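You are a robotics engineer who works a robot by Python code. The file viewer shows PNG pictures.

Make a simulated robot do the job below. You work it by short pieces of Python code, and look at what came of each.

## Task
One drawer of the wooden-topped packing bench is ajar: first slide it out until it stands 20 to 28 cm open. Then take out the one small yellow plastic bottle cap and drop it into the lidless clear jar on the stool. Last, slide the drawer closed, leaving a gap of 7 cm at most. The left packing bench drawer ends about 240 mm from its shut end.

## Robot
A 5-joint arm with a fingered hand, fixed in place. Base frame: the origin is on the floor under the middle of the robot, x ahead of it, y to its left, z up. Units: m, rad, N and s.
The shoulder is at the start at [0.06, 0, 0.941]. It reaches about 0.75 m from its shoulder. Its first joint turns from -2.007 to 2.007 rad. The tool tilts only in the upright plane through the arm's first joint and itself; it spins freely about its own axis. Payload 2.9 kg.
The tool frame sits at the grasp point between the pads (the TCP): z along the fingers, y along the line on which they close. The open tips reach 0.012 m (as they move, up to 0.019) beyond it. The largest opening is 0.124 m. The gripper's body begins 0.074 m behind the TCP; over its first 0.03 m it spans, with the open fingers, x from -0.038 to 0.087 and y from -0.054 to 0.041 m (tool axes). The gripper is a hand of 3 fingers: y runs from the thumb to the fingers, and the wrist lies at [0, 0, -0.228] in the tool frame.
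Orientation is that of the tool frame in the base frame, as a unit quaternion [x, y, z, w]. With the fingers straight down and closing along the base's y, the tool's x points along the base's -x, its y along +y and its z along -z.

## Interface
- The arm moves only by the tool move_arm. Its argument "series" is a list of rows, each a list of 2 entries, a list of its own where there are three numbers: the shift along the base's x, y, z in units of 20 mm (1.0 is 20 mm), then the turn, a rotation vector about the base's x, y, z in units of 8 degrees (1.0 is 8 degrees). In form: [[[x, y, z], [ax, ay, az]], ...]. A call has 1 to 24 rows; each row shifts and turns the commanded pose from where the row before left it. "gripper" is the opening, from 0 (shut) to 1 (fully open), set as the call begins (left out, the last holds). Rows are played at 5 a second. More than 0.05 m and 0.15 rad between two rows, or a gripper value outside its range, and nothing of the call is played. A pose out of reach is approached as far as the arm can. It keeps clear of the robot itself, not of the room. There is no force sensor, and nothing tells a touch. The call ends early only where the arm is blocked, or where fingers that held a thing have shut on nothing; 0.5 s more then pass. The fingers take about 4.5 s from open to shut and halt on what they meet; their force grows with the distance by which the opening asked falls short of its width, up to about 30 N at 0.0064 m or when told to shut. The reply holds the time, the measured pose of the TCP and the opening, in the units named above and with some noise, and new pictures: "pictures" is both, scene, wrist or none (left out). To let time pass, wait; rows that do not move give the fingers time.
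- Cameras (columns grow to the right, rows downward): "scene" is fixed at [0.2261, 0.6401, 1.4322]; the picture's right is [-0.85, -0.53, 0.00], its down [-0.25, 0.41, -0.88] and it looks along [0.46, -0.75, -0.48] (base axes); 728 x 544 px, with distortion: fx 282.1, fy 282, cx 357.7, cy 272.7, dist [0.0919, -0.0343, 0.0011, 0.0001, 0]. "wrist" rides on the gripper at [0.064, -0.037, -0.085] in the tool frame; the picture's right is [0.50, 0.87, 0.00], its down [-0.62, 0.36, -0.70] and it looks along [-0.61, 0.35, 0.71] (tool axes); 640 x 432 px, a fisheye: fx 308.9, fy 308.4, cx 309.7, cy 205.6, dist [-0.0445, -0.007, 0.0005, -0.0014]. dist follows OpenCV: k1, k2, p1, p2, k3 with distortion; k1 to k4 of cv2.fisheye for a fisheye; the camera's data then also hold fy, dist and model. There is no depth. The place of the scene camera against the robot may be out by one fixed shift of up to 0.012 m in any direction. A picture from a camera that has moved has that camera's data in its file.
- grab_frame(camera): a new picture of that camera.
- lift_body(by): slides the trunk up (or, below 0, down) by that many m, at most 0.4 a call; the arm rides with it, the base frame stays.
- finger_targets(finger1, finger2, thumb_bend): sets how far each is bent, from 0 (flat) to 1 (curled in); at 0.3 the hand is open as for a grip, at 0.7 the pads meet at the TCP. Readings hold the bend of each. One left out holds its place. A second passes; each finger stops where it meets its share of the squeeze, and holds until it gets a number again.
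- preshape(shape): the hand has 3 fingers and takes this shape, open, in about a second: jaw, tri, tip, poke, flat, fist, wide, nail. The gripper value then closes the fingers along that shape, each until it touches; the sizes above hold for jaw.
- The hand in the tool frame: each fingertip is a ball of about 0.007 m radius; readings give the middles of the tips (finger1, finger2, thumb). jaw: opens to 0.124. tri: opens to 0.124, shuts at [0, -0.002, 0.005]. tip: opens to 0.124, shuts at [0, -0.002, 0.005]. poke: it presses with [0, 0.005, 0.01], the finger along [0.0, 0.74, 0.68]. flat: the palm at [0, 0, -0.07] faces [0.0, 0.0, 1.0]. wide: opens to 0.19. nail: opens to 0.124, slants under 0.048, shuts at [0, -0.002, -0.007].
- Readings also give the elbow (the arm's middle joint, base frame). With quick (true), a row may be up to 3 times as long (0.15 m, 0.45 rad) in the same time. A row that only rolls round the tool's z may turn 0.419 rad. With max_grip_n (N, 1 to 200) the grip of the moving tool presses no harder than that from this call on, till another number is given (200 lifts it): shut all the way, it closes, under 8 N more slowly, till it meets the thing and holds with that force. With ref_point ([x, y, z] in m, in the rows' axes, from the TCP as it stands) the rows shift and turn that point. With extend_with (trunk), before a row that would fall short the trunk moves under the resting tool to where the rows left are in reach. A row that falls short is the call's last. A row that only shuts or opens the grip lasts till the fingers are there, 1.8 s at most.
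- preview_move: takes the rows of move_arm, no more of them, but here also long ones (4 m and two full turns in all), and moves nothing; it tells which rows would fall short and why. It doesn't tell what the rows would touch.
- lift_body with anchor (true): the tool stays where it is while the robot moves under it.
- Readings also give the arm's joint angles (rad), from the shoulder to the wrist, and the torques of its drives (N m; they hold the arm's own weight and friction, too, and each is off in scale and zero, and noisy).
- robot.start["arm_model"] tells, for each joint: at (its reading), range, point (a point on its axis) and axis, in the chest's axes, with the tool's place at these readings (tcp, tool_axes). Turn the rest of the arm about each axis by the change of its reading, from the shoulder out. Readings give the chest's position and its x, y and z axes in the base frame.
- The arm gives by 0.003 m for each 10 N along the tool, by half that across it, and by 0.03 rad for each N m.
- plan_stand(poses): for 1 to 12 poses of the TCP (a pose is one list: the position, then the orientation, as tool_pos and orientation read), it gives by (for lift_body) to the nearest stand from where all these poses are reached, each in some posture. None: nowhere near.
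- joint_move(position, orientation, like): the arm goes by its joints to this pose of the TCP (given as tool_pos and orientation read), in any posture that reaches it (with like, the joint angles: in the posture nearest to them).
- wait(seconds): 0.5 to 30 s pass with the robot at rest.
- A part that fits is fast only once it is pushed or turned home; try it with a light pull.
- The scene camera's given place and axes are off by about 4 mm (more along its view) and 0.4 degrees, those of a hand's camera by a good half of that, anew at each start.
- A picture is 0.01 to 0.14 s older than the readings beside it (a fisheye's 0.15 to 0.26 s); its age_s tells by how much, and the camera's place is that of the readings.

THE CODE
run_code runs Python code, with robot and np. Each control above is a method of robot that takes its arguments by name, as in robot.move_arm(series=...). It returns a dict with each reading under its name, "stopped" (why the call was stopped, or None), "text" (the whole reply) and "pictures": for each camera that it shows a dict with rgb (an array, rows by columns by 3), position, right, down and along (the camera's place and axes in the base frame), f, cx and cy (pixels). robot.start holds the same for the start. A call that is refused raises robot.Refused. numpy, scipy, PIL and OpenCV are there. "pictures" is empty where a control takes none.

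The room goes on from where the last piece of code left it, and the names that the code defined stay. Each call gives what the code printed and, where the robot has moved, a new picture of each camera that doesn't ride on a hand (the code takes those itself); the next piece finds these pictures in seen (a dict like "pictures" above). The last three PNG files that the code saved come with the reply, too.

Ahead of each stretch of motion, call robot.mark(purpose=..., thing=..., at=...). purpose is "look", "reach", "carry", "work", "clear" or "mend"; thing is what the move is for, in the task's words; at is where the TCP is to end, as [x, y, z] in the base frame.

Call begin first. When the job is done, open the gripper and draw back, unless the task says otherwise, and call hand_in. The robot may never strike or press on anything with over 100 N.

Request:
begin()

```text
The code runs in /workdir/runs/start0.
t: 0.0
tool_pos: [0.3291, -0.1981, 0.9065]
orientation: [0.0, 1.0, 0.0, 0.0]
finger_gap: 0.1239
shape: jaw
bend: [0.3, 0.3, 0.3]
fingertips: [[0.0592, 0.0338, 0.0046], [-0.0591, 0.0341, 0.0053], [-0.0003, -0.0683, 0.0045]]
joint angles: [0.637, 0.302, 0.0, 1.756, 0.0, 1.082, -2.208]
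joint torques: [0.35, -5.53, -0.02, -2.46, -0.02, 0.08, -0.03]
elbow: [0.1569, -0.0682, 1.2113]
trunk travel left (down, up): [-0.482, 0.508]
chest position: [-0.0005, 0.0015, 0.9409]
chest axes: [[1.0, 0.0, -0.0001], [0.0, 1.0, -0.0004], [0.0001, 0.0004, 1.0]]
at 0 s; pictures: scene
```

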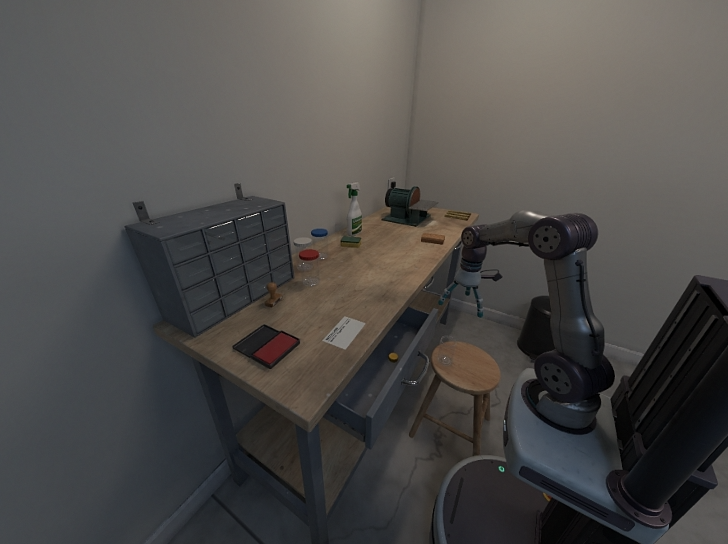

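```python
import pprint
s=robot.start
for k,v in s.items():
    if k!='pictures': print(k, v)
for k,v in s['pictures'].items():
    print(k,{a:b for a,b in v.items() if a!='rgb'})
from PIL import Image
r=robot.grab_frame(camera='scene'); p=r['pictures']['scene']
im=Image.fromarray(p['rgb']); im.crop((290,230,560,480)).resize((1350,1250),Image.LANCZOS).save('c.png')
r=robot.grab_frame(camera='wrist'); w=r['pictures']['wrist']
print({a:b for a,b in w.items() if a!='rgb'})
Image.fromarray(w['rgb']).resize((1280,864),Image.LANCZOS).save('w.png')
```

```text
stopped None
text t: 0.0
tool_pos: [0.3291, -0.1981, 0.9065]
orientation: [0.0, 1.0, 0.0, 0.0]
finger_gap: 0.1239
shape: jaw
bend: [0.3, 0.3, 0.3]
fingertips: [[0.0592, 0.0338, 0.0046], [-0.0591, 0.0341, 0.0053], [-0.0003, -0.0683, 0.0045]]
joint angles: [0.637, 0.302, 0.0, 1.756, 0.0, 1.082, -2.208]
joint torques: [0.35, -5.53, -0.02, -2.46, -0.02, 0.08, -0.03]
elbow: [0.1569, -0.0682, 1.2113]
trunk travel left (down, up): [-0.482, 0.508]
chest position: [-0.0005, 0.0015, 0.9409]
chest axes: [[1.0, 0.0, -0.0001], [0.0, 1.0, -0.0004], [0.0001, 0.0004, 1.0]]
t 0.0
tool_pos [0.3291, -0.1981, 0.9065]
orientation [0.0, 1.0, 0.0, 0.0]
finger_gap 0.1239
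shape jaw
bend [0.3, 0.3, 0.3]
fingertips [[0.0592, 0.0338, 0.0046], [-0.0591, 0.0341, 0.0053], [-0.0003, -0.0683, 0.0045]]
joint angles [0.637, 0.302, 0.0, 1.756, 0.0, 1.082, -2.208]
joint torques [0.35, -5.53, -0.02, -2.46, -0.02, 0.08, -0.03]
elbow [0.1569, -0.0682, 1.2113]
trunk travel left (down, up) [-0.482, 0.508]
chest position [-0.0005, 0.0015, 0.9409]
chest axes [[1.0, 0.0, -0.0001], [0.0, 1.0, -0.0004], [0.0001, 0.0004, 1.0]]
arm_model {'at': [0.6367, 0.30247, 0.0, 1.75632, 0.0, 1.0828, -2.20749], 'range': [[-1.95477, 1.95477], [-0.31416, 2.70526], [0.0, 0.0], [0.03491, 2.56563], [0.0, 0.0], [-2.00713, 2.00713], [-3.00197, 3.00197]], 'point': [[0.0599, -0.0003, -0.0999], [0.0599, -0.0003, 0.0001], [0.081, -0.016, 0.0842], [0.1555, -0.0712, 0.2707], [0.2194, -0.1184, 0.2659], [0.3286, -0.1992, 0.1938], [0.3286, -0.1991, 0.1238]], 'axis': [[0.0001, 0.0004, -1.0], [0.5946, 0.804, 0.0004], [0.0, 0.0, 0.0], [0.5946, 0.804, 0.0004], [0.0, 0.0, 0.0], [0.5946, 0.804, 0.0004], [0.0001, 0.0004, -1.0]], 'slides': [False, False, False, False, False, False, False], 'tcp': [0.3286, -0.1991, -0.0344], 'tool_axes': [[-1.0, 0.0, -0.0001], [0.0, 1.0, 0.0004], [0.0001, 0.0004, -1.0]]}
scene {'position': array([0.2261, 0.6401, 1.4322]), 'right': array([-0.8505, -0.526 ,  0.    ]), 'down': array([-0.2521,  0.4076, -0.8777]), 'along': array([ 0.4617, -0.7465, -0.4792]), 'f': 282.1, 'cx': 357.7, 'cy': 272.7, 'fy': 282.0, 'dist': array([ 0.0919, -0.0343,  0.0011,  0.0001,  0.    ]), 'model': 'radial', 'age_s': 0.043}
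wrist {'position': array([ 0.2631, -0.2377,  0.9914]), 'right': array([-4.990e-01,  8.666e-01, -1.000e-04]), 'down': array([0.6172, 0.3555, 0.7019]), 'along': array([ 0.6084,  0.3501, -0.7123]), 'f': 308.9, 'cx': 309.7, 'cy': 205.6, 'fy': 308.4, 'dist': array([-0.0445, -0.007 ,  0.0005, -0.0014]), 'model': 'fisheye', 'age_s': 0.178}
{'position': array([ 0.2631, -0.2377,  0.9914]), 'right': array([-4.990e-01,  8.666e-01, -1.000e-04]), 'down': array([0.6172, 0.3555, 0.7019]), 'along': array([ 0.6084,  0.3501, -0.7123]), 'f': 308.9, 'cx': 309.7, 'cy': 205.6, 'fy': 308.4, 'dist': array([-0.0445, -0.007 ,  0.0005, -0.0014]), 'model': 'fisheye', 'age_s': 0.178}
at 0 s; pictures: c.png, w.png
```

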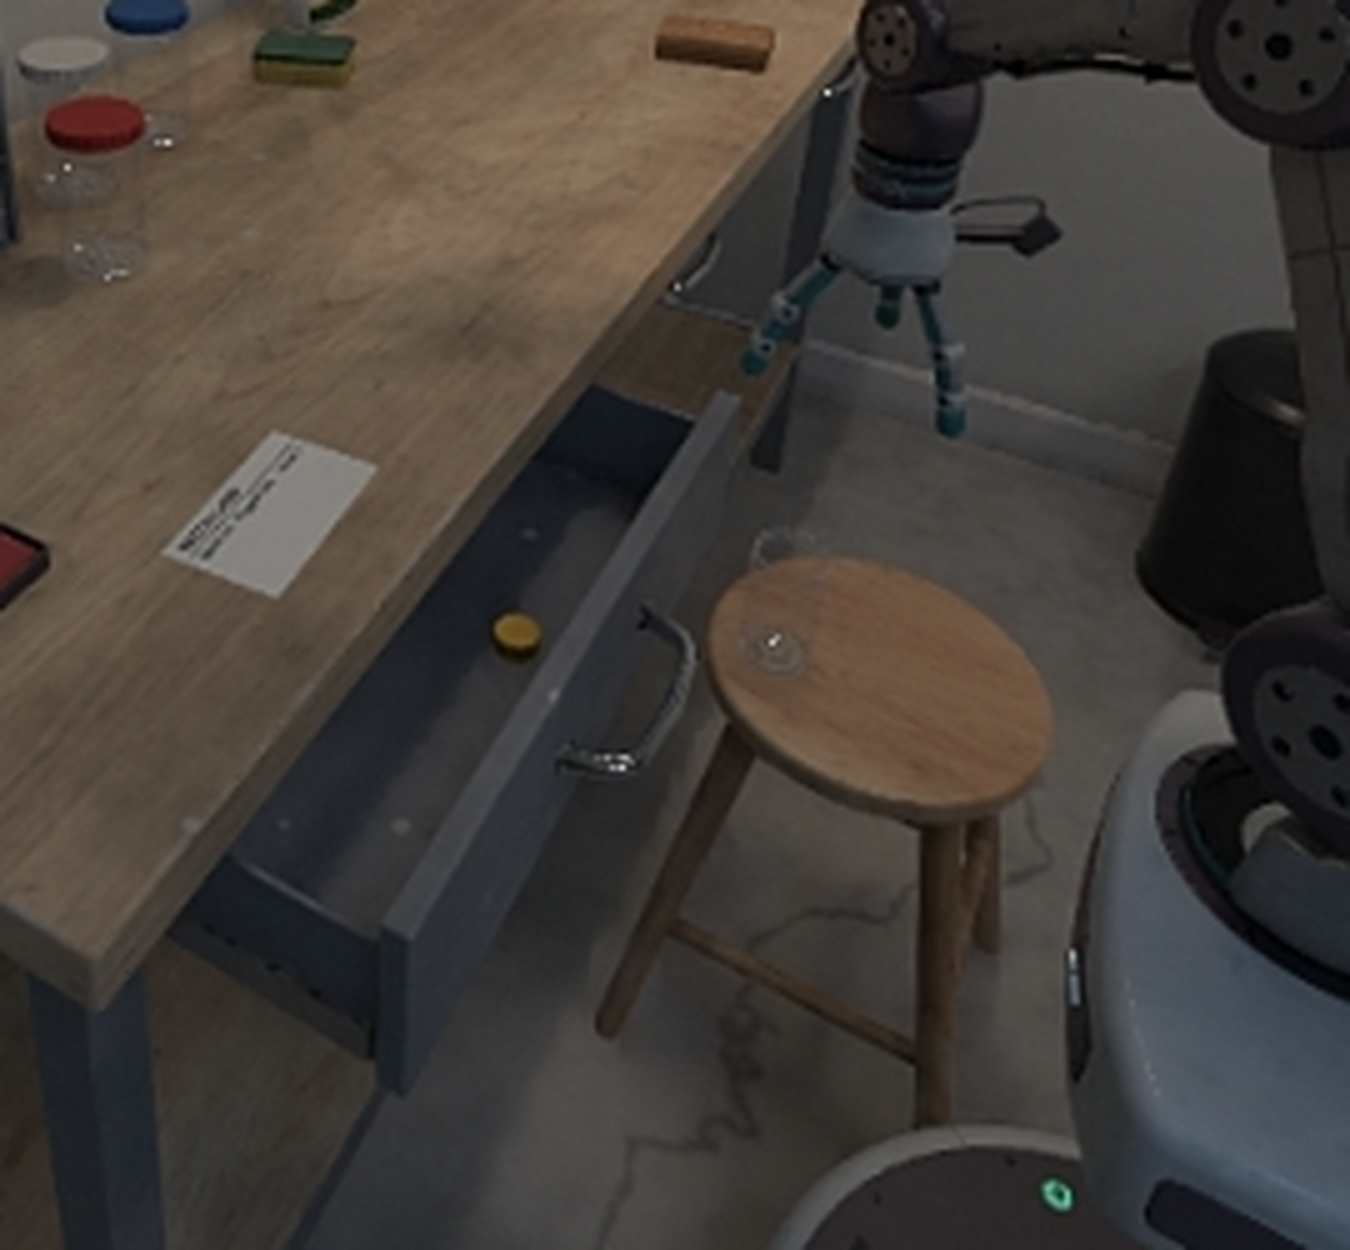

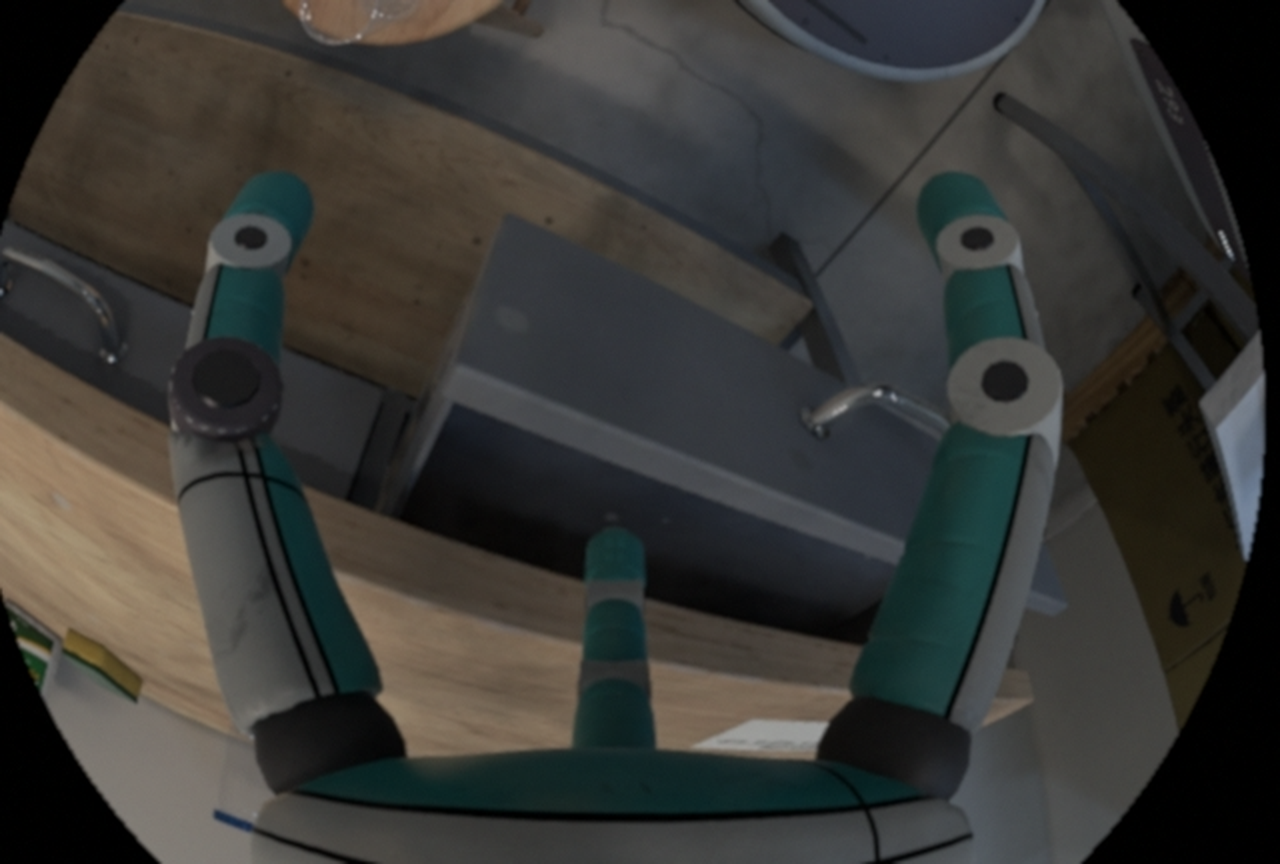

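```python
import cv2
from scipy.spatial.transform import Rotation as R
def K(c): return np.array([[c['f'],0,c['cx']],[0,c['fy'],c['cy']],[0,0,1.]])
def Rm(c): return np.array([c['right'],c['down'],c['along']]).T
def ray(c,u,v):
    pt=np.array([[[u,v]]],float)
    if c['model']=='fisheye': x=cv2.fisheye.undistortPoints(pt,K(c),np.array(c['dist']))[0,0]
    else: x=cv2.undistortPointsIter(pt,K(c),np.array(c['dist']),None,None,(3,100,1e-9))[0,0]
    d=Rm(c)@np.array([x[0],x[1],1]); return np.array(c['position']),d/np.linalg.norm(d)
def proj(c,P):
    P=np.atleast_2d(P); q=((P-c['position'])@Rm(c)).reshape(-1,1,3)
    if c['model']=='fisheye': o=cv2.fisheye.projectPoints(q,np.zeros(3),np.zeros(3),K(c),np.array(c['dist']))[0]
    else: o=cv2.projectPoints(q,np.zeros(3),np.zeros(3),K(c),np.array(c['dist']))[0]
    return o.reshape(-1,2)
def tri(*rays):
    A=np.zeros((3,3));b=np.zeros(3)
    for o,d in rays:
        M=np.eye(3)-np.outer(d,d);A+=M;b+=M@o
    P=np.linalg.solve(A,b)
    return P.round(4),[round(float(np.linalg.norm(np.cross(P-o,d))),4) for o,d in rays]
def onz(c,u,v,z,ax=2):
    o,d=ray(c,u,v); return (o+d*(z-o[ax])/d[ax]).round(4)
def crop(c,box,sc,name,gain=1.0,pts=None,grid=10):
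    from PIL import ImageDraw
    a=np.clip(c['rgb'].astype(float)*gain,0,255).astype(np.uint8)
    im=Image.fromarray(a).crop(box); im=im.resize((int(im.width*sc),int(im.height*sc)),Image.BICUBIC)
    d=ImageDraw.Draw(im)
    if grid:
        for u in range((box[0]//grid+1)*grid,box[2],grid):
            x=(u-box[0]+.5)*sc; d.line([(x,0),(x,8)],fill='yellow'); d.text((x-8,10),str(u),fill='yellow')
        for v in range((box[1]//grid+1)*grid,box[3],grid):
            y=(v-box[1]+.5)*sc; d.line([(0,y),(8,y)],fill='yellow'); d.text((10,y-5),str(v),fill='yellow')
    if pts is not None:
        for u,v in pts:
            x=(u-box[0]+.5)*sc;y=(v-box[1]+.5)*sc; d.ellipse([x-2,y-2,x+2,y+2],fill='red')
    im.save(name)
def avg(cam,n=8):
    fr=[robot.grab_frame(camera=cam)['pictures'][cam] for i in range(n)]
    c=dict(fr[-1]); c['rgb']=np.mean([f['rgb'].astype(float) for f in fr],0).round().astype(np.uint8)
    for k in ['position','right','down','along']: c[k]=np.mean([f[k] for f in fr],0)
    return c
S0=avg('scene');W0=avg('wrist')
crop(S0,(380,295,480,400),12,'a.png',1.8)
crop(S0,(290,370,410,470),10,'b.png',1.8)
crop(W0,(170,80,560,340),3.5,'c.png',1.6,grid=20)
```

```text
at 0 s; pictures: a.png, b.png, c.png
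```

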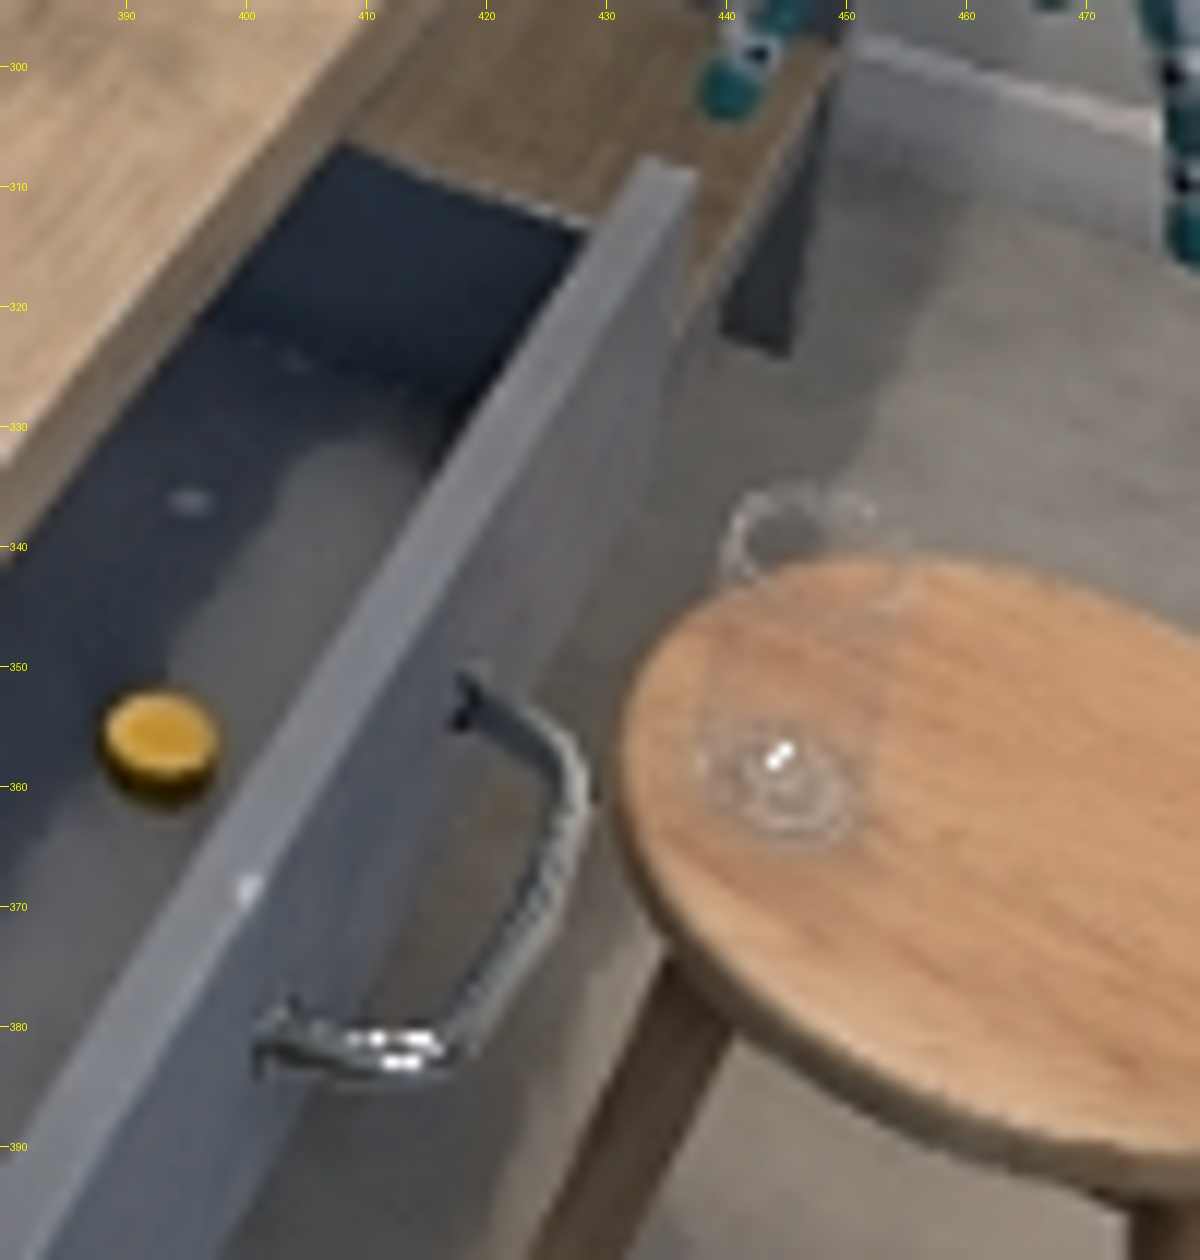

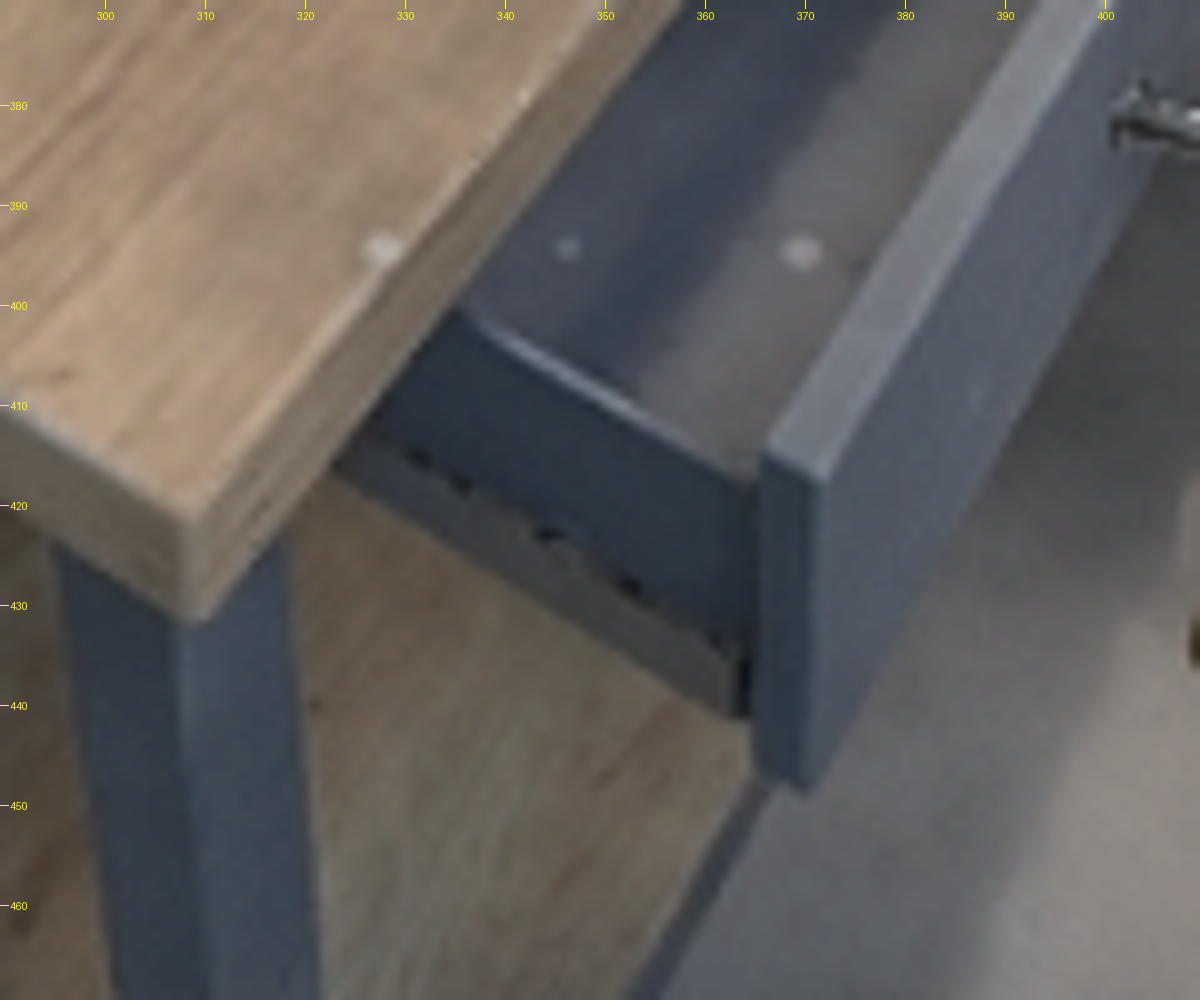

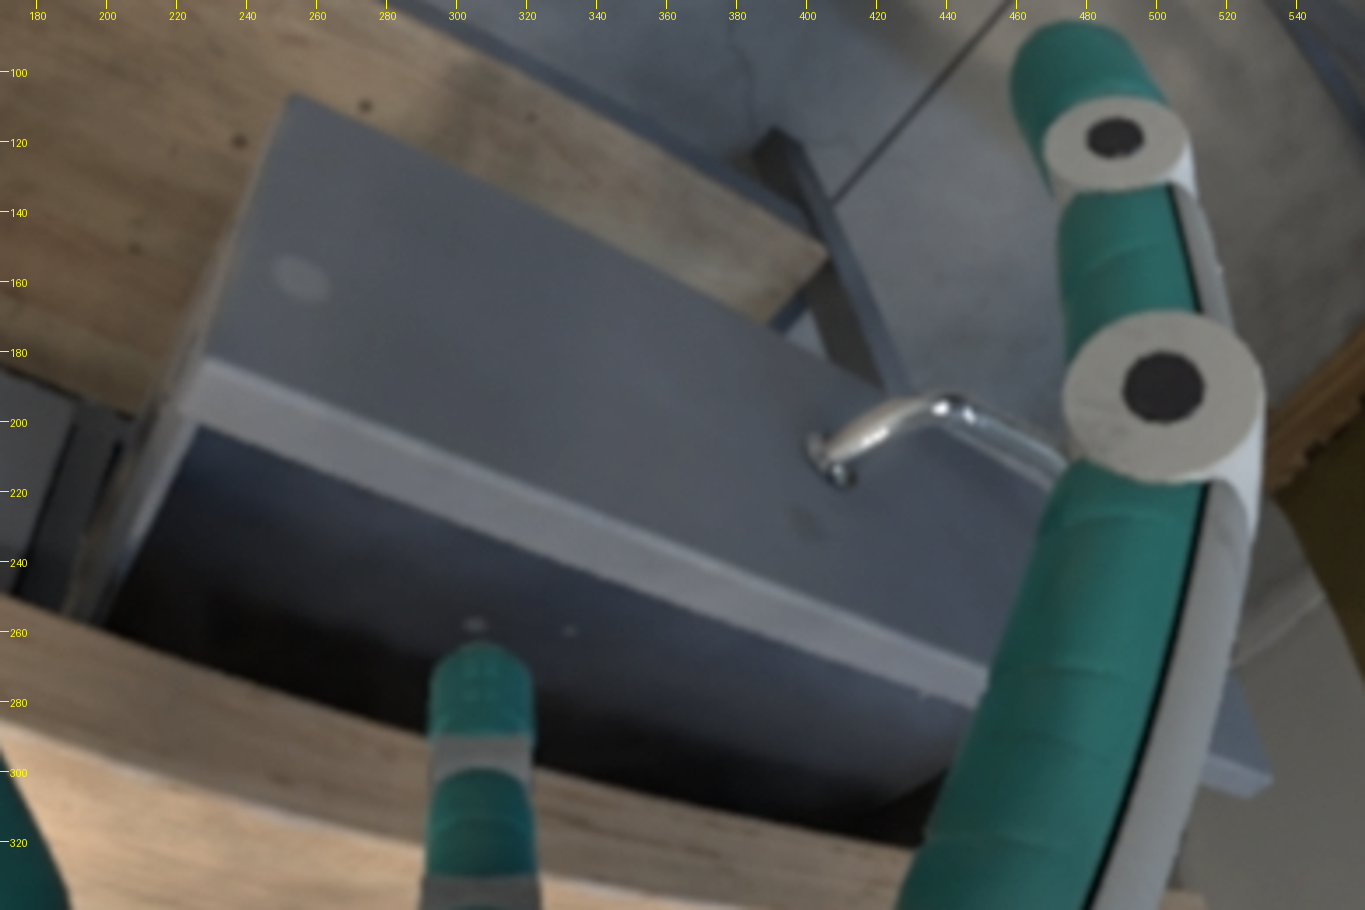

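```python
T=lambda a,b: tri(ray(S0,*a),ray(W0,*b))
print('front top right',T((437.7,309),(228.5,181.5)))
print('back top right',T((433.3,307.5),(220,197)))
print('front top left',T((371.7,417.5),(533,302)))
print('back top left',T((365.7,414.5),(527,307.5)))
print('handle right mount',T((418.3,353),(407,211)))
print('bench corner top',T((308.5,421.3),(515,351)))
tp=np.array(s['tool_pos']);Rt=R.from_quat(s['orientation'])
tips=tp+Rt.apply(s['fingertips'])
print(tips,proj(S0,tips),proj(W0,tips))
crop(S0,(420,220,520,330),10,'a.png',1.8,pts=proj(S0,tips))
crop(W0,(0,0,300,280),4.5,'b.png',1.6,grid=20,pts=proj(W0,tips))
crop(W0,(340,250,640,432),4.5,'c.png',1.6,grid=20)
```

```text
front top right (array([ 0.4179, -0.2198,  0.8256]), [0.004, 0.004])
back top right (array([ 0.4347, -0.2204,  0.826 ]), [0.0032, 0.0032])
front top left (array([0.4127, 0.2728, 0.8341]), [0.0043, 0.0043])
back top left (array([0.4274, 0.2749, 0.836 ]), [0.0041, 0.0041])
handle right mount (array([ 0.4127, -0.0345,  0.7706]), [0.0048, 0.0048])
bench corner top (array([0.509 , 0.3741, 0.8787]), [0.0008, 0.0008])
[[ 0.2699 -0.1643  0.9019]
 [ 0.3882 -0.164   0.9012]
 [ 0.3294 -0.2664  0.902 ]] [[484.44900141 314.31261208]
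 [445.04937649 302.57645005]
 [471.45074713 293.16268497]] [[478.09281619 114.7918197 ]
 [312.34289589 278.44508621]
 [146.70831732 115.64487852]]
at 0 s; pictures: a.png, b.png, c.png
```

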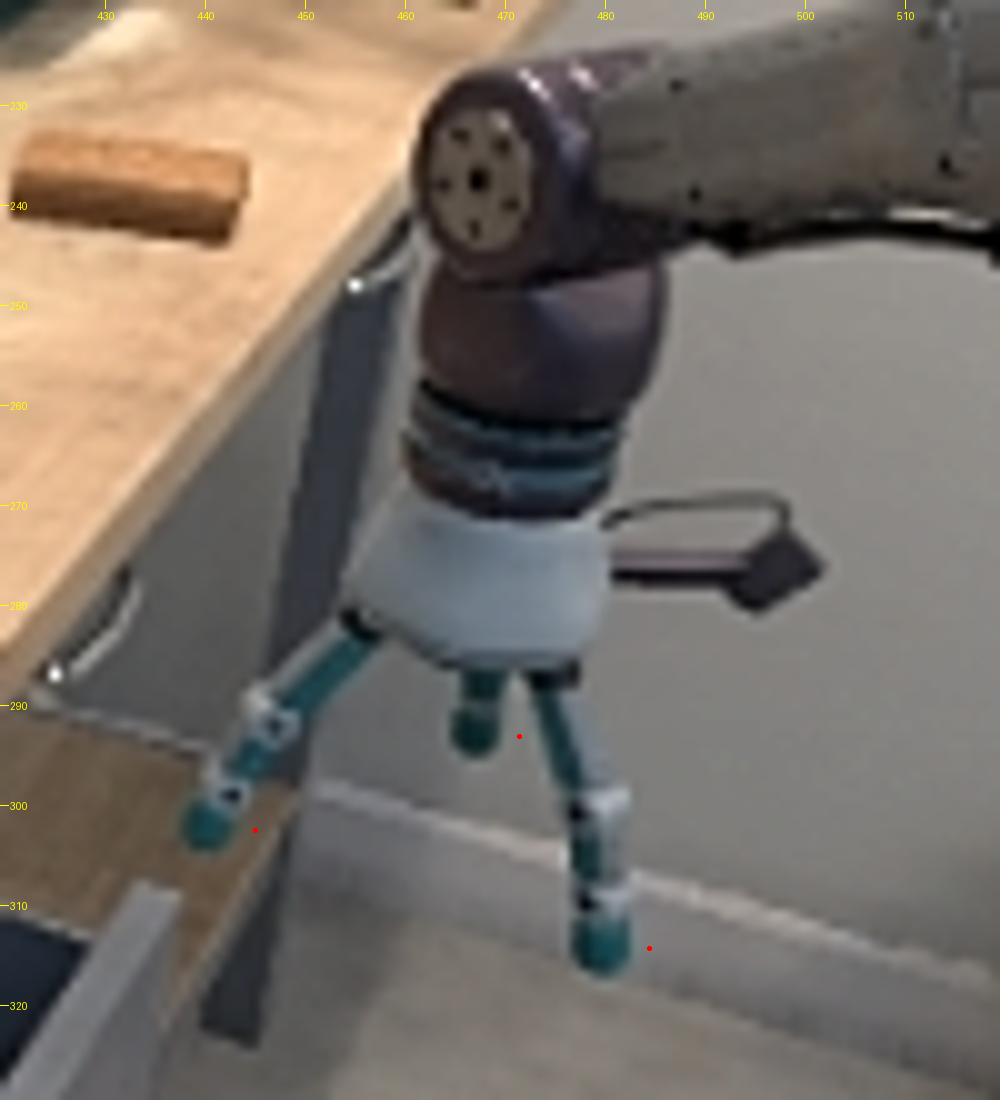

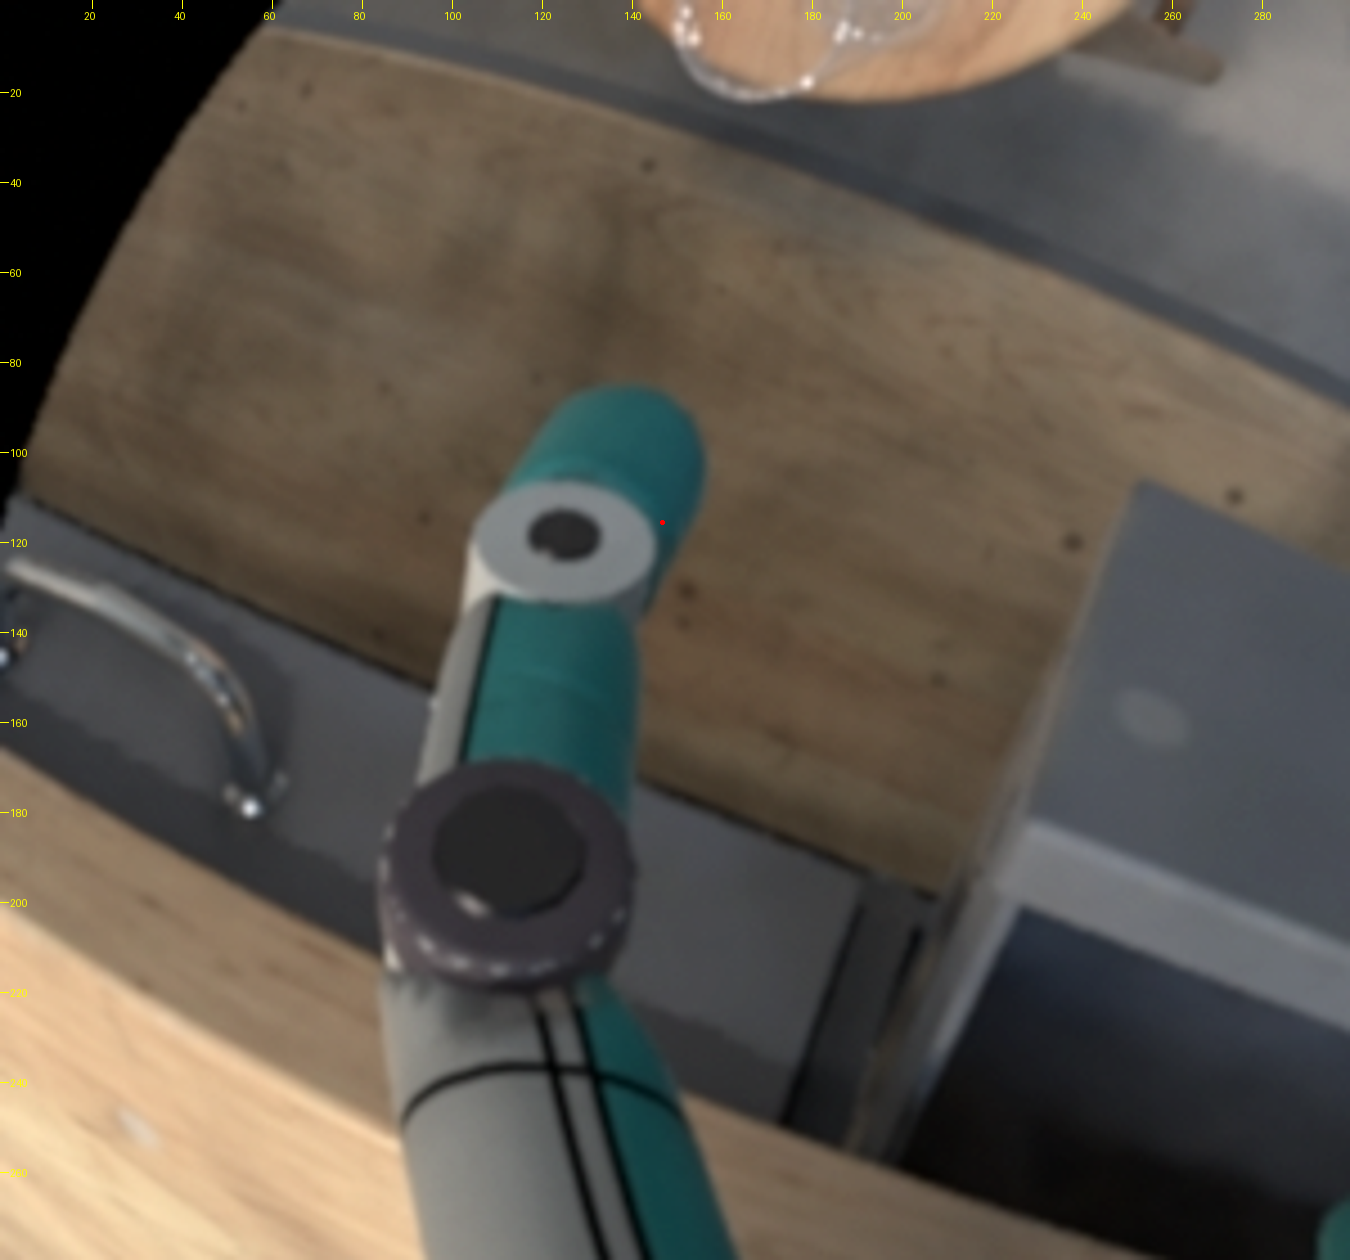

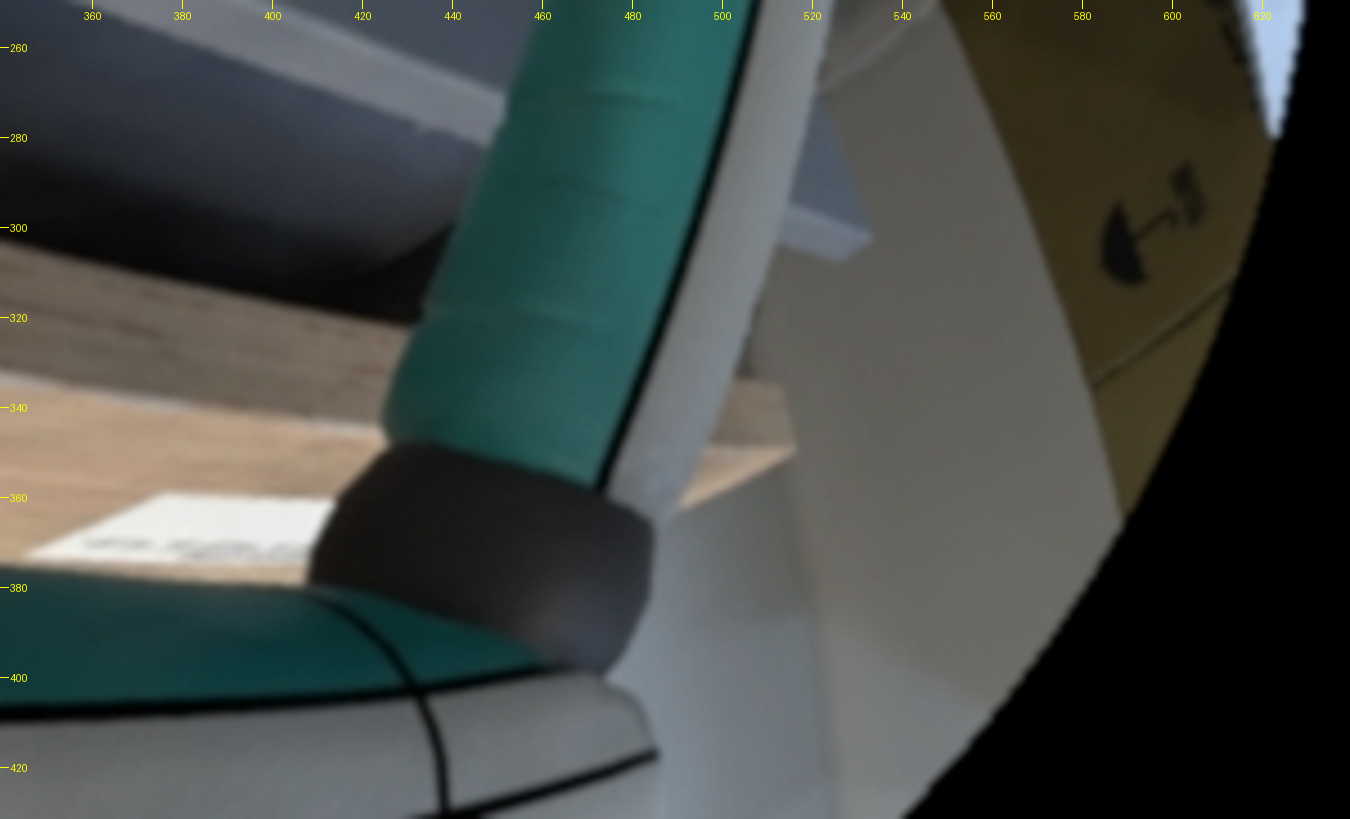

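```python
from scipy.optimize import least_squares
def adjS(c,x):
    c=dict(c); M=R.from_rotvec(x[3:6]).as_matrix()@Rm(c)
    c['position']=np.array(c['position'])+x[:3]; c['right'],c['down'],c['along']=M.T; return c
def adjW(c,x):
    c=dict(c); M0=Rm(c); M=M0@R.from_rotvec(x[3:6]).as_matrix()
    c['position']=np.array(c['position'])+M0@x[:3]; c['right'],c['down'],c['along']=M.T; return c
crop(W0,(100,70,180,140),8,'a.png',1.8,pts=[(139,102.5)])
a=Image.open('a.png');crop(W0,(440,70,520,140),8,'a.png',1.8,pts=[(475.5,102.5)]);b=Image.open('a.png')
a0=Image.new('RGB',(1280,1120))
for i,(bx,pt) in enumerate([((100,70,180,140),(139,102.5)),((440,70,520,140),(475.5,102.5)),((270,245,350,315),(307,276))]):
    crop(W0,bx,8,'t.jpg',1.8,pts=[pt]); a0.paste(Image.open('t.jpg'),(640*(i%2),560*(i//2)))
a0.save('a.png')
crop(S0,(310,300,380,360),14,'b.png',1.5)
crop(W0,(320,330,440,400),10,'c.png',1.5)
```

```text
at 0 s; pictures: a.png, b.png, c.png
```

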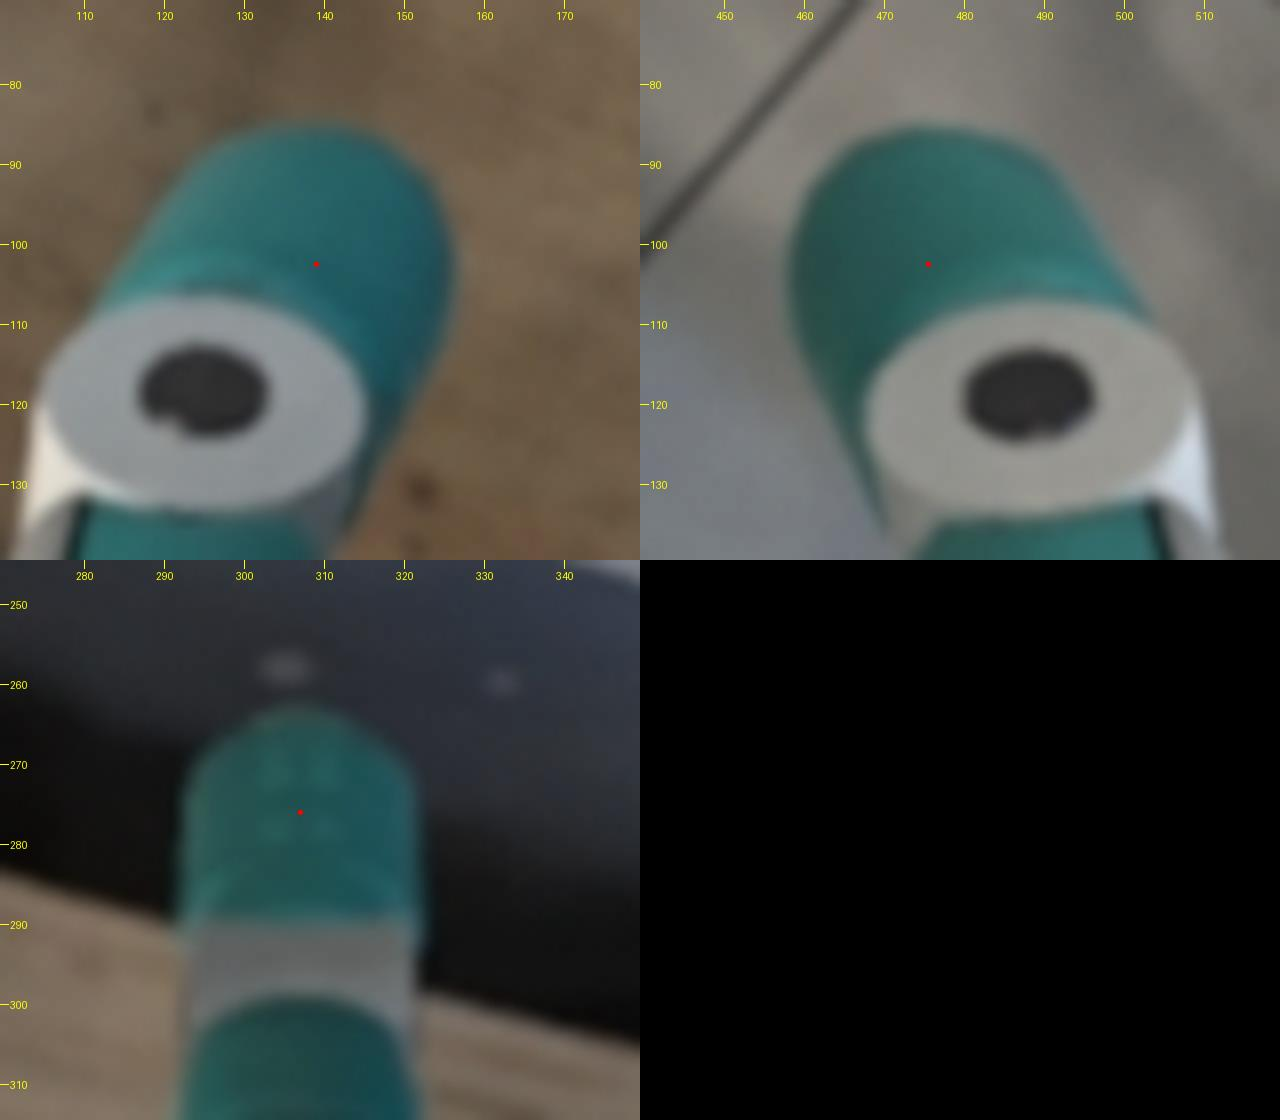

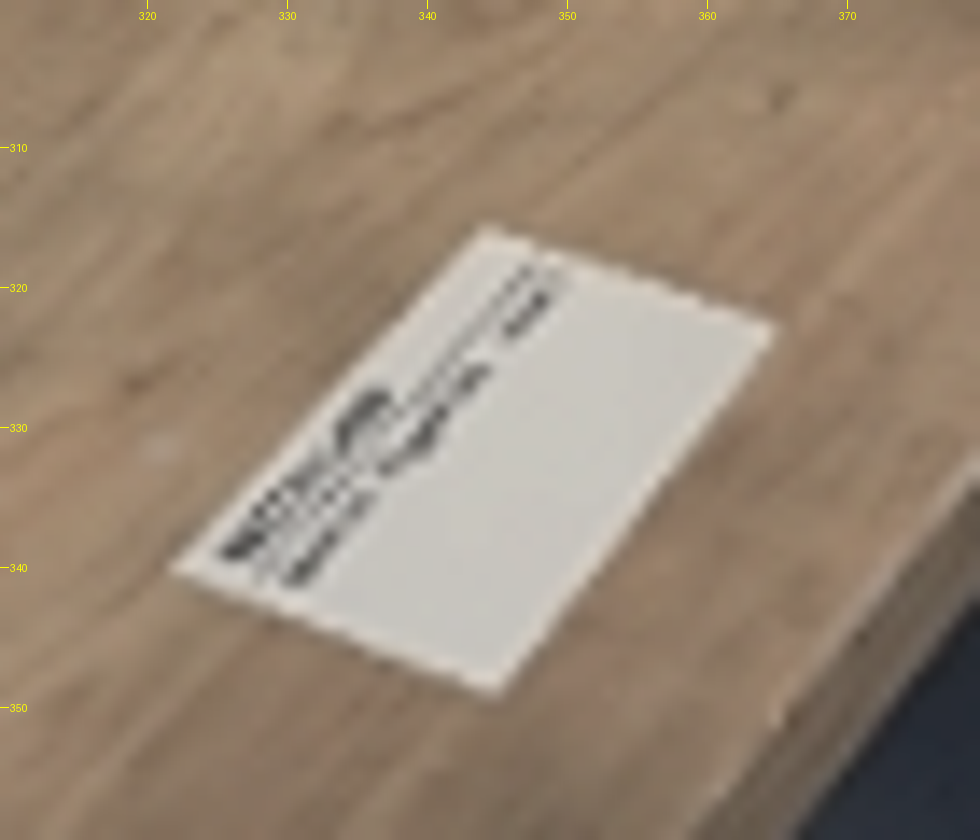

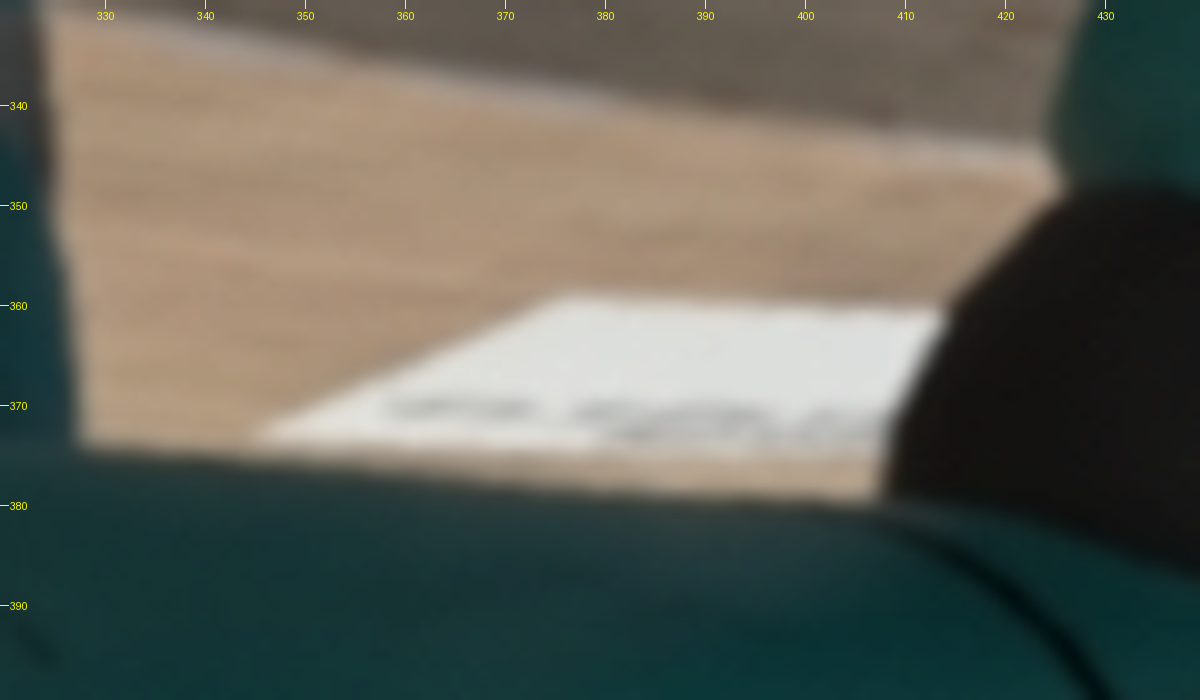

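```python
obs={ # name: list of (camkey, uv, sigma)
'ftr':[('S0',(437.7,309),.6),('W0',(228.5,181.5),1)],
'btr':[('S0',(433.3,307.5),.6),('W0',(220,197),1.5)],
'ftl':[('S0',(371.7,417.5),.6),('W0',(533,302),1)],
'btl':[('S0',(365.7,414.5),.6),('W0',(527,307.5),1)],
'hr':[('S0',(418.3,353),.7),('W0',(407,211),1)],
'bc':[('S0',(308.5,421.3),.7),('W0',(517,349),1)],
'bcl':[('S0',(309,432),.8),('W0',(513,334.5),1)],
'p1':[('S0',(365.4,322.8),.5),('W0',(375,358.6),1)],
'p2':[('S0',(344,315.5),.5),('W0',(344,373.6),1)],
'h2':[('S0',(424.9,286.8),1),('W0',(55,179),2)],
'fbr':[('W0',(253,106),1)],
'fbl':[('S0',(370.3,449.3),.7)],
'hl':[('S0',(402.3,380.7),.7)],
'spot':[('S0',(395.2,336.2),.7),('W0',(305,258),1)],
}
cams={'S0':S0,'W0':W0}
known=[('S0',tips[0],(479.6,314),.5),('S0',tips[1],(440.1,302.2),.5),('S0',tips[2],(467,292.8),.5),
('W0',tips[0],(475.5,103.5),3),('W0',tips[1],(307,276),2),('W0',tips[2],(138.5,103),3)]
init={'fbr':[.42,-.22,.7],'fbl':[.42,.27,.7],'hl':[.42,.09,.77]}
def solve(extra=None):
    names=list(obs)
    P0=[tri(*[ray(cams[k],*uv) for k,uv,_ in obs[n]])[0] if len(obs[n])>1 else init[n] for n in names]
    def cam(k,x): return adjS(cams[k],x[:6]) if k[0]=='S' else adjW(cams[k],x[6:12])
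    def res(x):
        C={k:cam(k,x) for k in cams}; P=dict(zip(names,x[12:].reshape(-1,3)))
        r=[x[:3]/.008,x[3:6]/.006,x[6:9]/.0025,x[9:12]/.004]
        for k,X,uv,sg in known: r.append((proj(C[k],X)[0]-uv)/sg)
        for n in names:
            for k,uv,sg in obs[n]: r.append((proj(C[k],P[n])[0]-uv)/sg)
        e=P['ftl']-P['ftr']; nrm=np.array([e[1],-e[0],0]);nrm/=np.linalg.norm(nrm)
        c=[P['ftr'][2]-P['ftl'][2],P['ftr'][2]-P['btr'][2],P['ftl'][2]-P['btl'][2],P['p1'][2]-P['p2'][2],P['p1'][2]-P['bc'][2]-.001,
           *(P['fbr']-P['ftr'])[:2],*(P['fbl']-P['ftl'])[:2],P['fbl'][2]-P['fbr'][2],P['hl'][2]-P['hr'][2],(P['hl']-P['hr'])@nrm,(P['hr']-P['ftr'])@nrm+.002,*(P['bc']-P['bcl'])[:2]]
        r.append(np.array(c)/.001)
        if extra: r.append(extra(P))
        return np.concatenate(r)
    o=least_squares(res,np.concatenate([np.zeros(12),np.ravel(P0)]),loss='soft_l1',x_scale=.01)
    x=o.x; P=dict(zip(names,x[12:].reshape(-1,3))); C={k:cam(k,x) for k in cams}
    print(o.cost,x[:12].round(4))
    for k,X,uv,sg in known: print(k,(proj(C[k],X)[0]-uv).round(1),end=' ')
    print()
    for n in names: print(n,P[n].round(4),[(proj(C[k],P[n])[0]-uv).round(1).tolist() for k,uv,sg in obs[n]])
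    return x[:12],P,C
X,P,C=solve()
S=C['S0'];W=C['W0']
zh=P['hr'][2]
for uv in [(426.5,359),(426.5,363),(424,370),(420,377),(416,382.5),(411,382.5)]: print(uv,onz(S,*uv,zh))
for uv in [(440,197),(455,203),(472,214)]: print(uv,onz(W,*uv,zh))
for z in [.70,.71,.72,.73,.74,.75]: print('cap',onz(S,392.8,355.7,z),np.linalg.norm(onz(S,388.2,355.5,z)-onz(S,397.5,356,z)))
print('jar',tri(ray(S,447.8,340.5),ray(W,168,3)),tri(ray(S,445,360),ray(W,193,-6)))
```

```text
16.889911344155863 [-0.009  -0.0028 -0.001  -0.0026 -0.0007 -0.0052  0.0022  0.0029  0.0032
  0.0021  0.0028  0.    ]
S0 [-0. -0.] S0 [0.5 0.2] S0 [-0.   0.2] W0 [0. 1.] W0 [ 0.4 -0.7] W0 [-0.7  3.8] 
ftr [ 0.4051 -0.2157  0.8361] [[0.1, 0.1], [-0.2, 0.2]]
btr [ 0.4215 -0.2164  0.8362] [[-0.0, 0.1], [-0.1, -0.0]]
ftl [0.4065 0.2672 0.8362] [[-0.2, -0.1], [0.3, 0.2]]
btl [0.4211 0.2683 0.8365] [[-0.1, 0.0], [-0.2, -0.6]]
hr [ 0.4039 -0.0375  0.7772] [[0.1, -0.1], [0.2, -0.2]]
bc [0.5003 0.3681 0.878 ] [[-0.1, 0.1], [-0.2, 0.2]]
bcl [0.5005 0.3683 0.8439] [[0.4, 0.1], [-0.0, 0.1]]
p1 [0.5582 0.0327 0.879 ] [[0.1, -0.1], [0.1, 0.4]]
p2 [0.6345 0.0379 0.8794] [[-0.0, 0.1], [-0.1, -0.4]]
h2 [ 0.5102 -0.3858  0.8139] [[-0.1, -1.4], [0.8, -0.5]]
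fbr [ 0.4052 -0.2158  0.7207] [[0.1, -0.1]]
fbl [0.4066 0.2673 0.7206] [[0.1, -0.1]]
hl [0.4042 0.0887 0.7772] [[0.0, 0.0]]
spot [ 0.5127 -0.096   0.7867] [[-0.4, -7.9], [0.3, -0.5]]
(426.5, 359) [ 0.3737 -0.0263  0.7772]
(426.5, 363) [ 0.3683 -0.0107  0.7772]
(424, 370) [0.3656 0.0192 0.7772]
(420, 377) [0.3666 0.0498 0.7772]
(416, 382.5) [0.3694 0.0739 0.7772]
(411, 382.5) [0.3812 0.0814 0.7772]
(440, 197) [ 0.3708 -0.0198  0.7772]
(455, 203) [0.3676 0.0026 0.7772]
(472, 214) [0.3678 0.0366 0.7772]
cap [ 0.4968 -0.0568  0.7   ] 0.03234145945995636
cap [ 0.4929 -0.0473  0.71  ] 0.03189435686763412
cap [ 0.4891 -0.0379  0.72  ] 0.03144725743208782
cap [ 0.4853 -0.0284  0.73  ] 0.03100016128990302
cap [ 0.4815 -0.0189  0.74  ] 0.030641475160311727
cap [ 0.4776 -0.0094  0.75  ] 0.030105979472523404
jar (array([ 0.3812, -0.3943,  0.5673]), [0.0003, 0.0003]) (array([ 0.3801, -0.3982,  0.4501]), [0.0014, 0.0014])
at 0 s; pictures: none, as the robot has not moved
```

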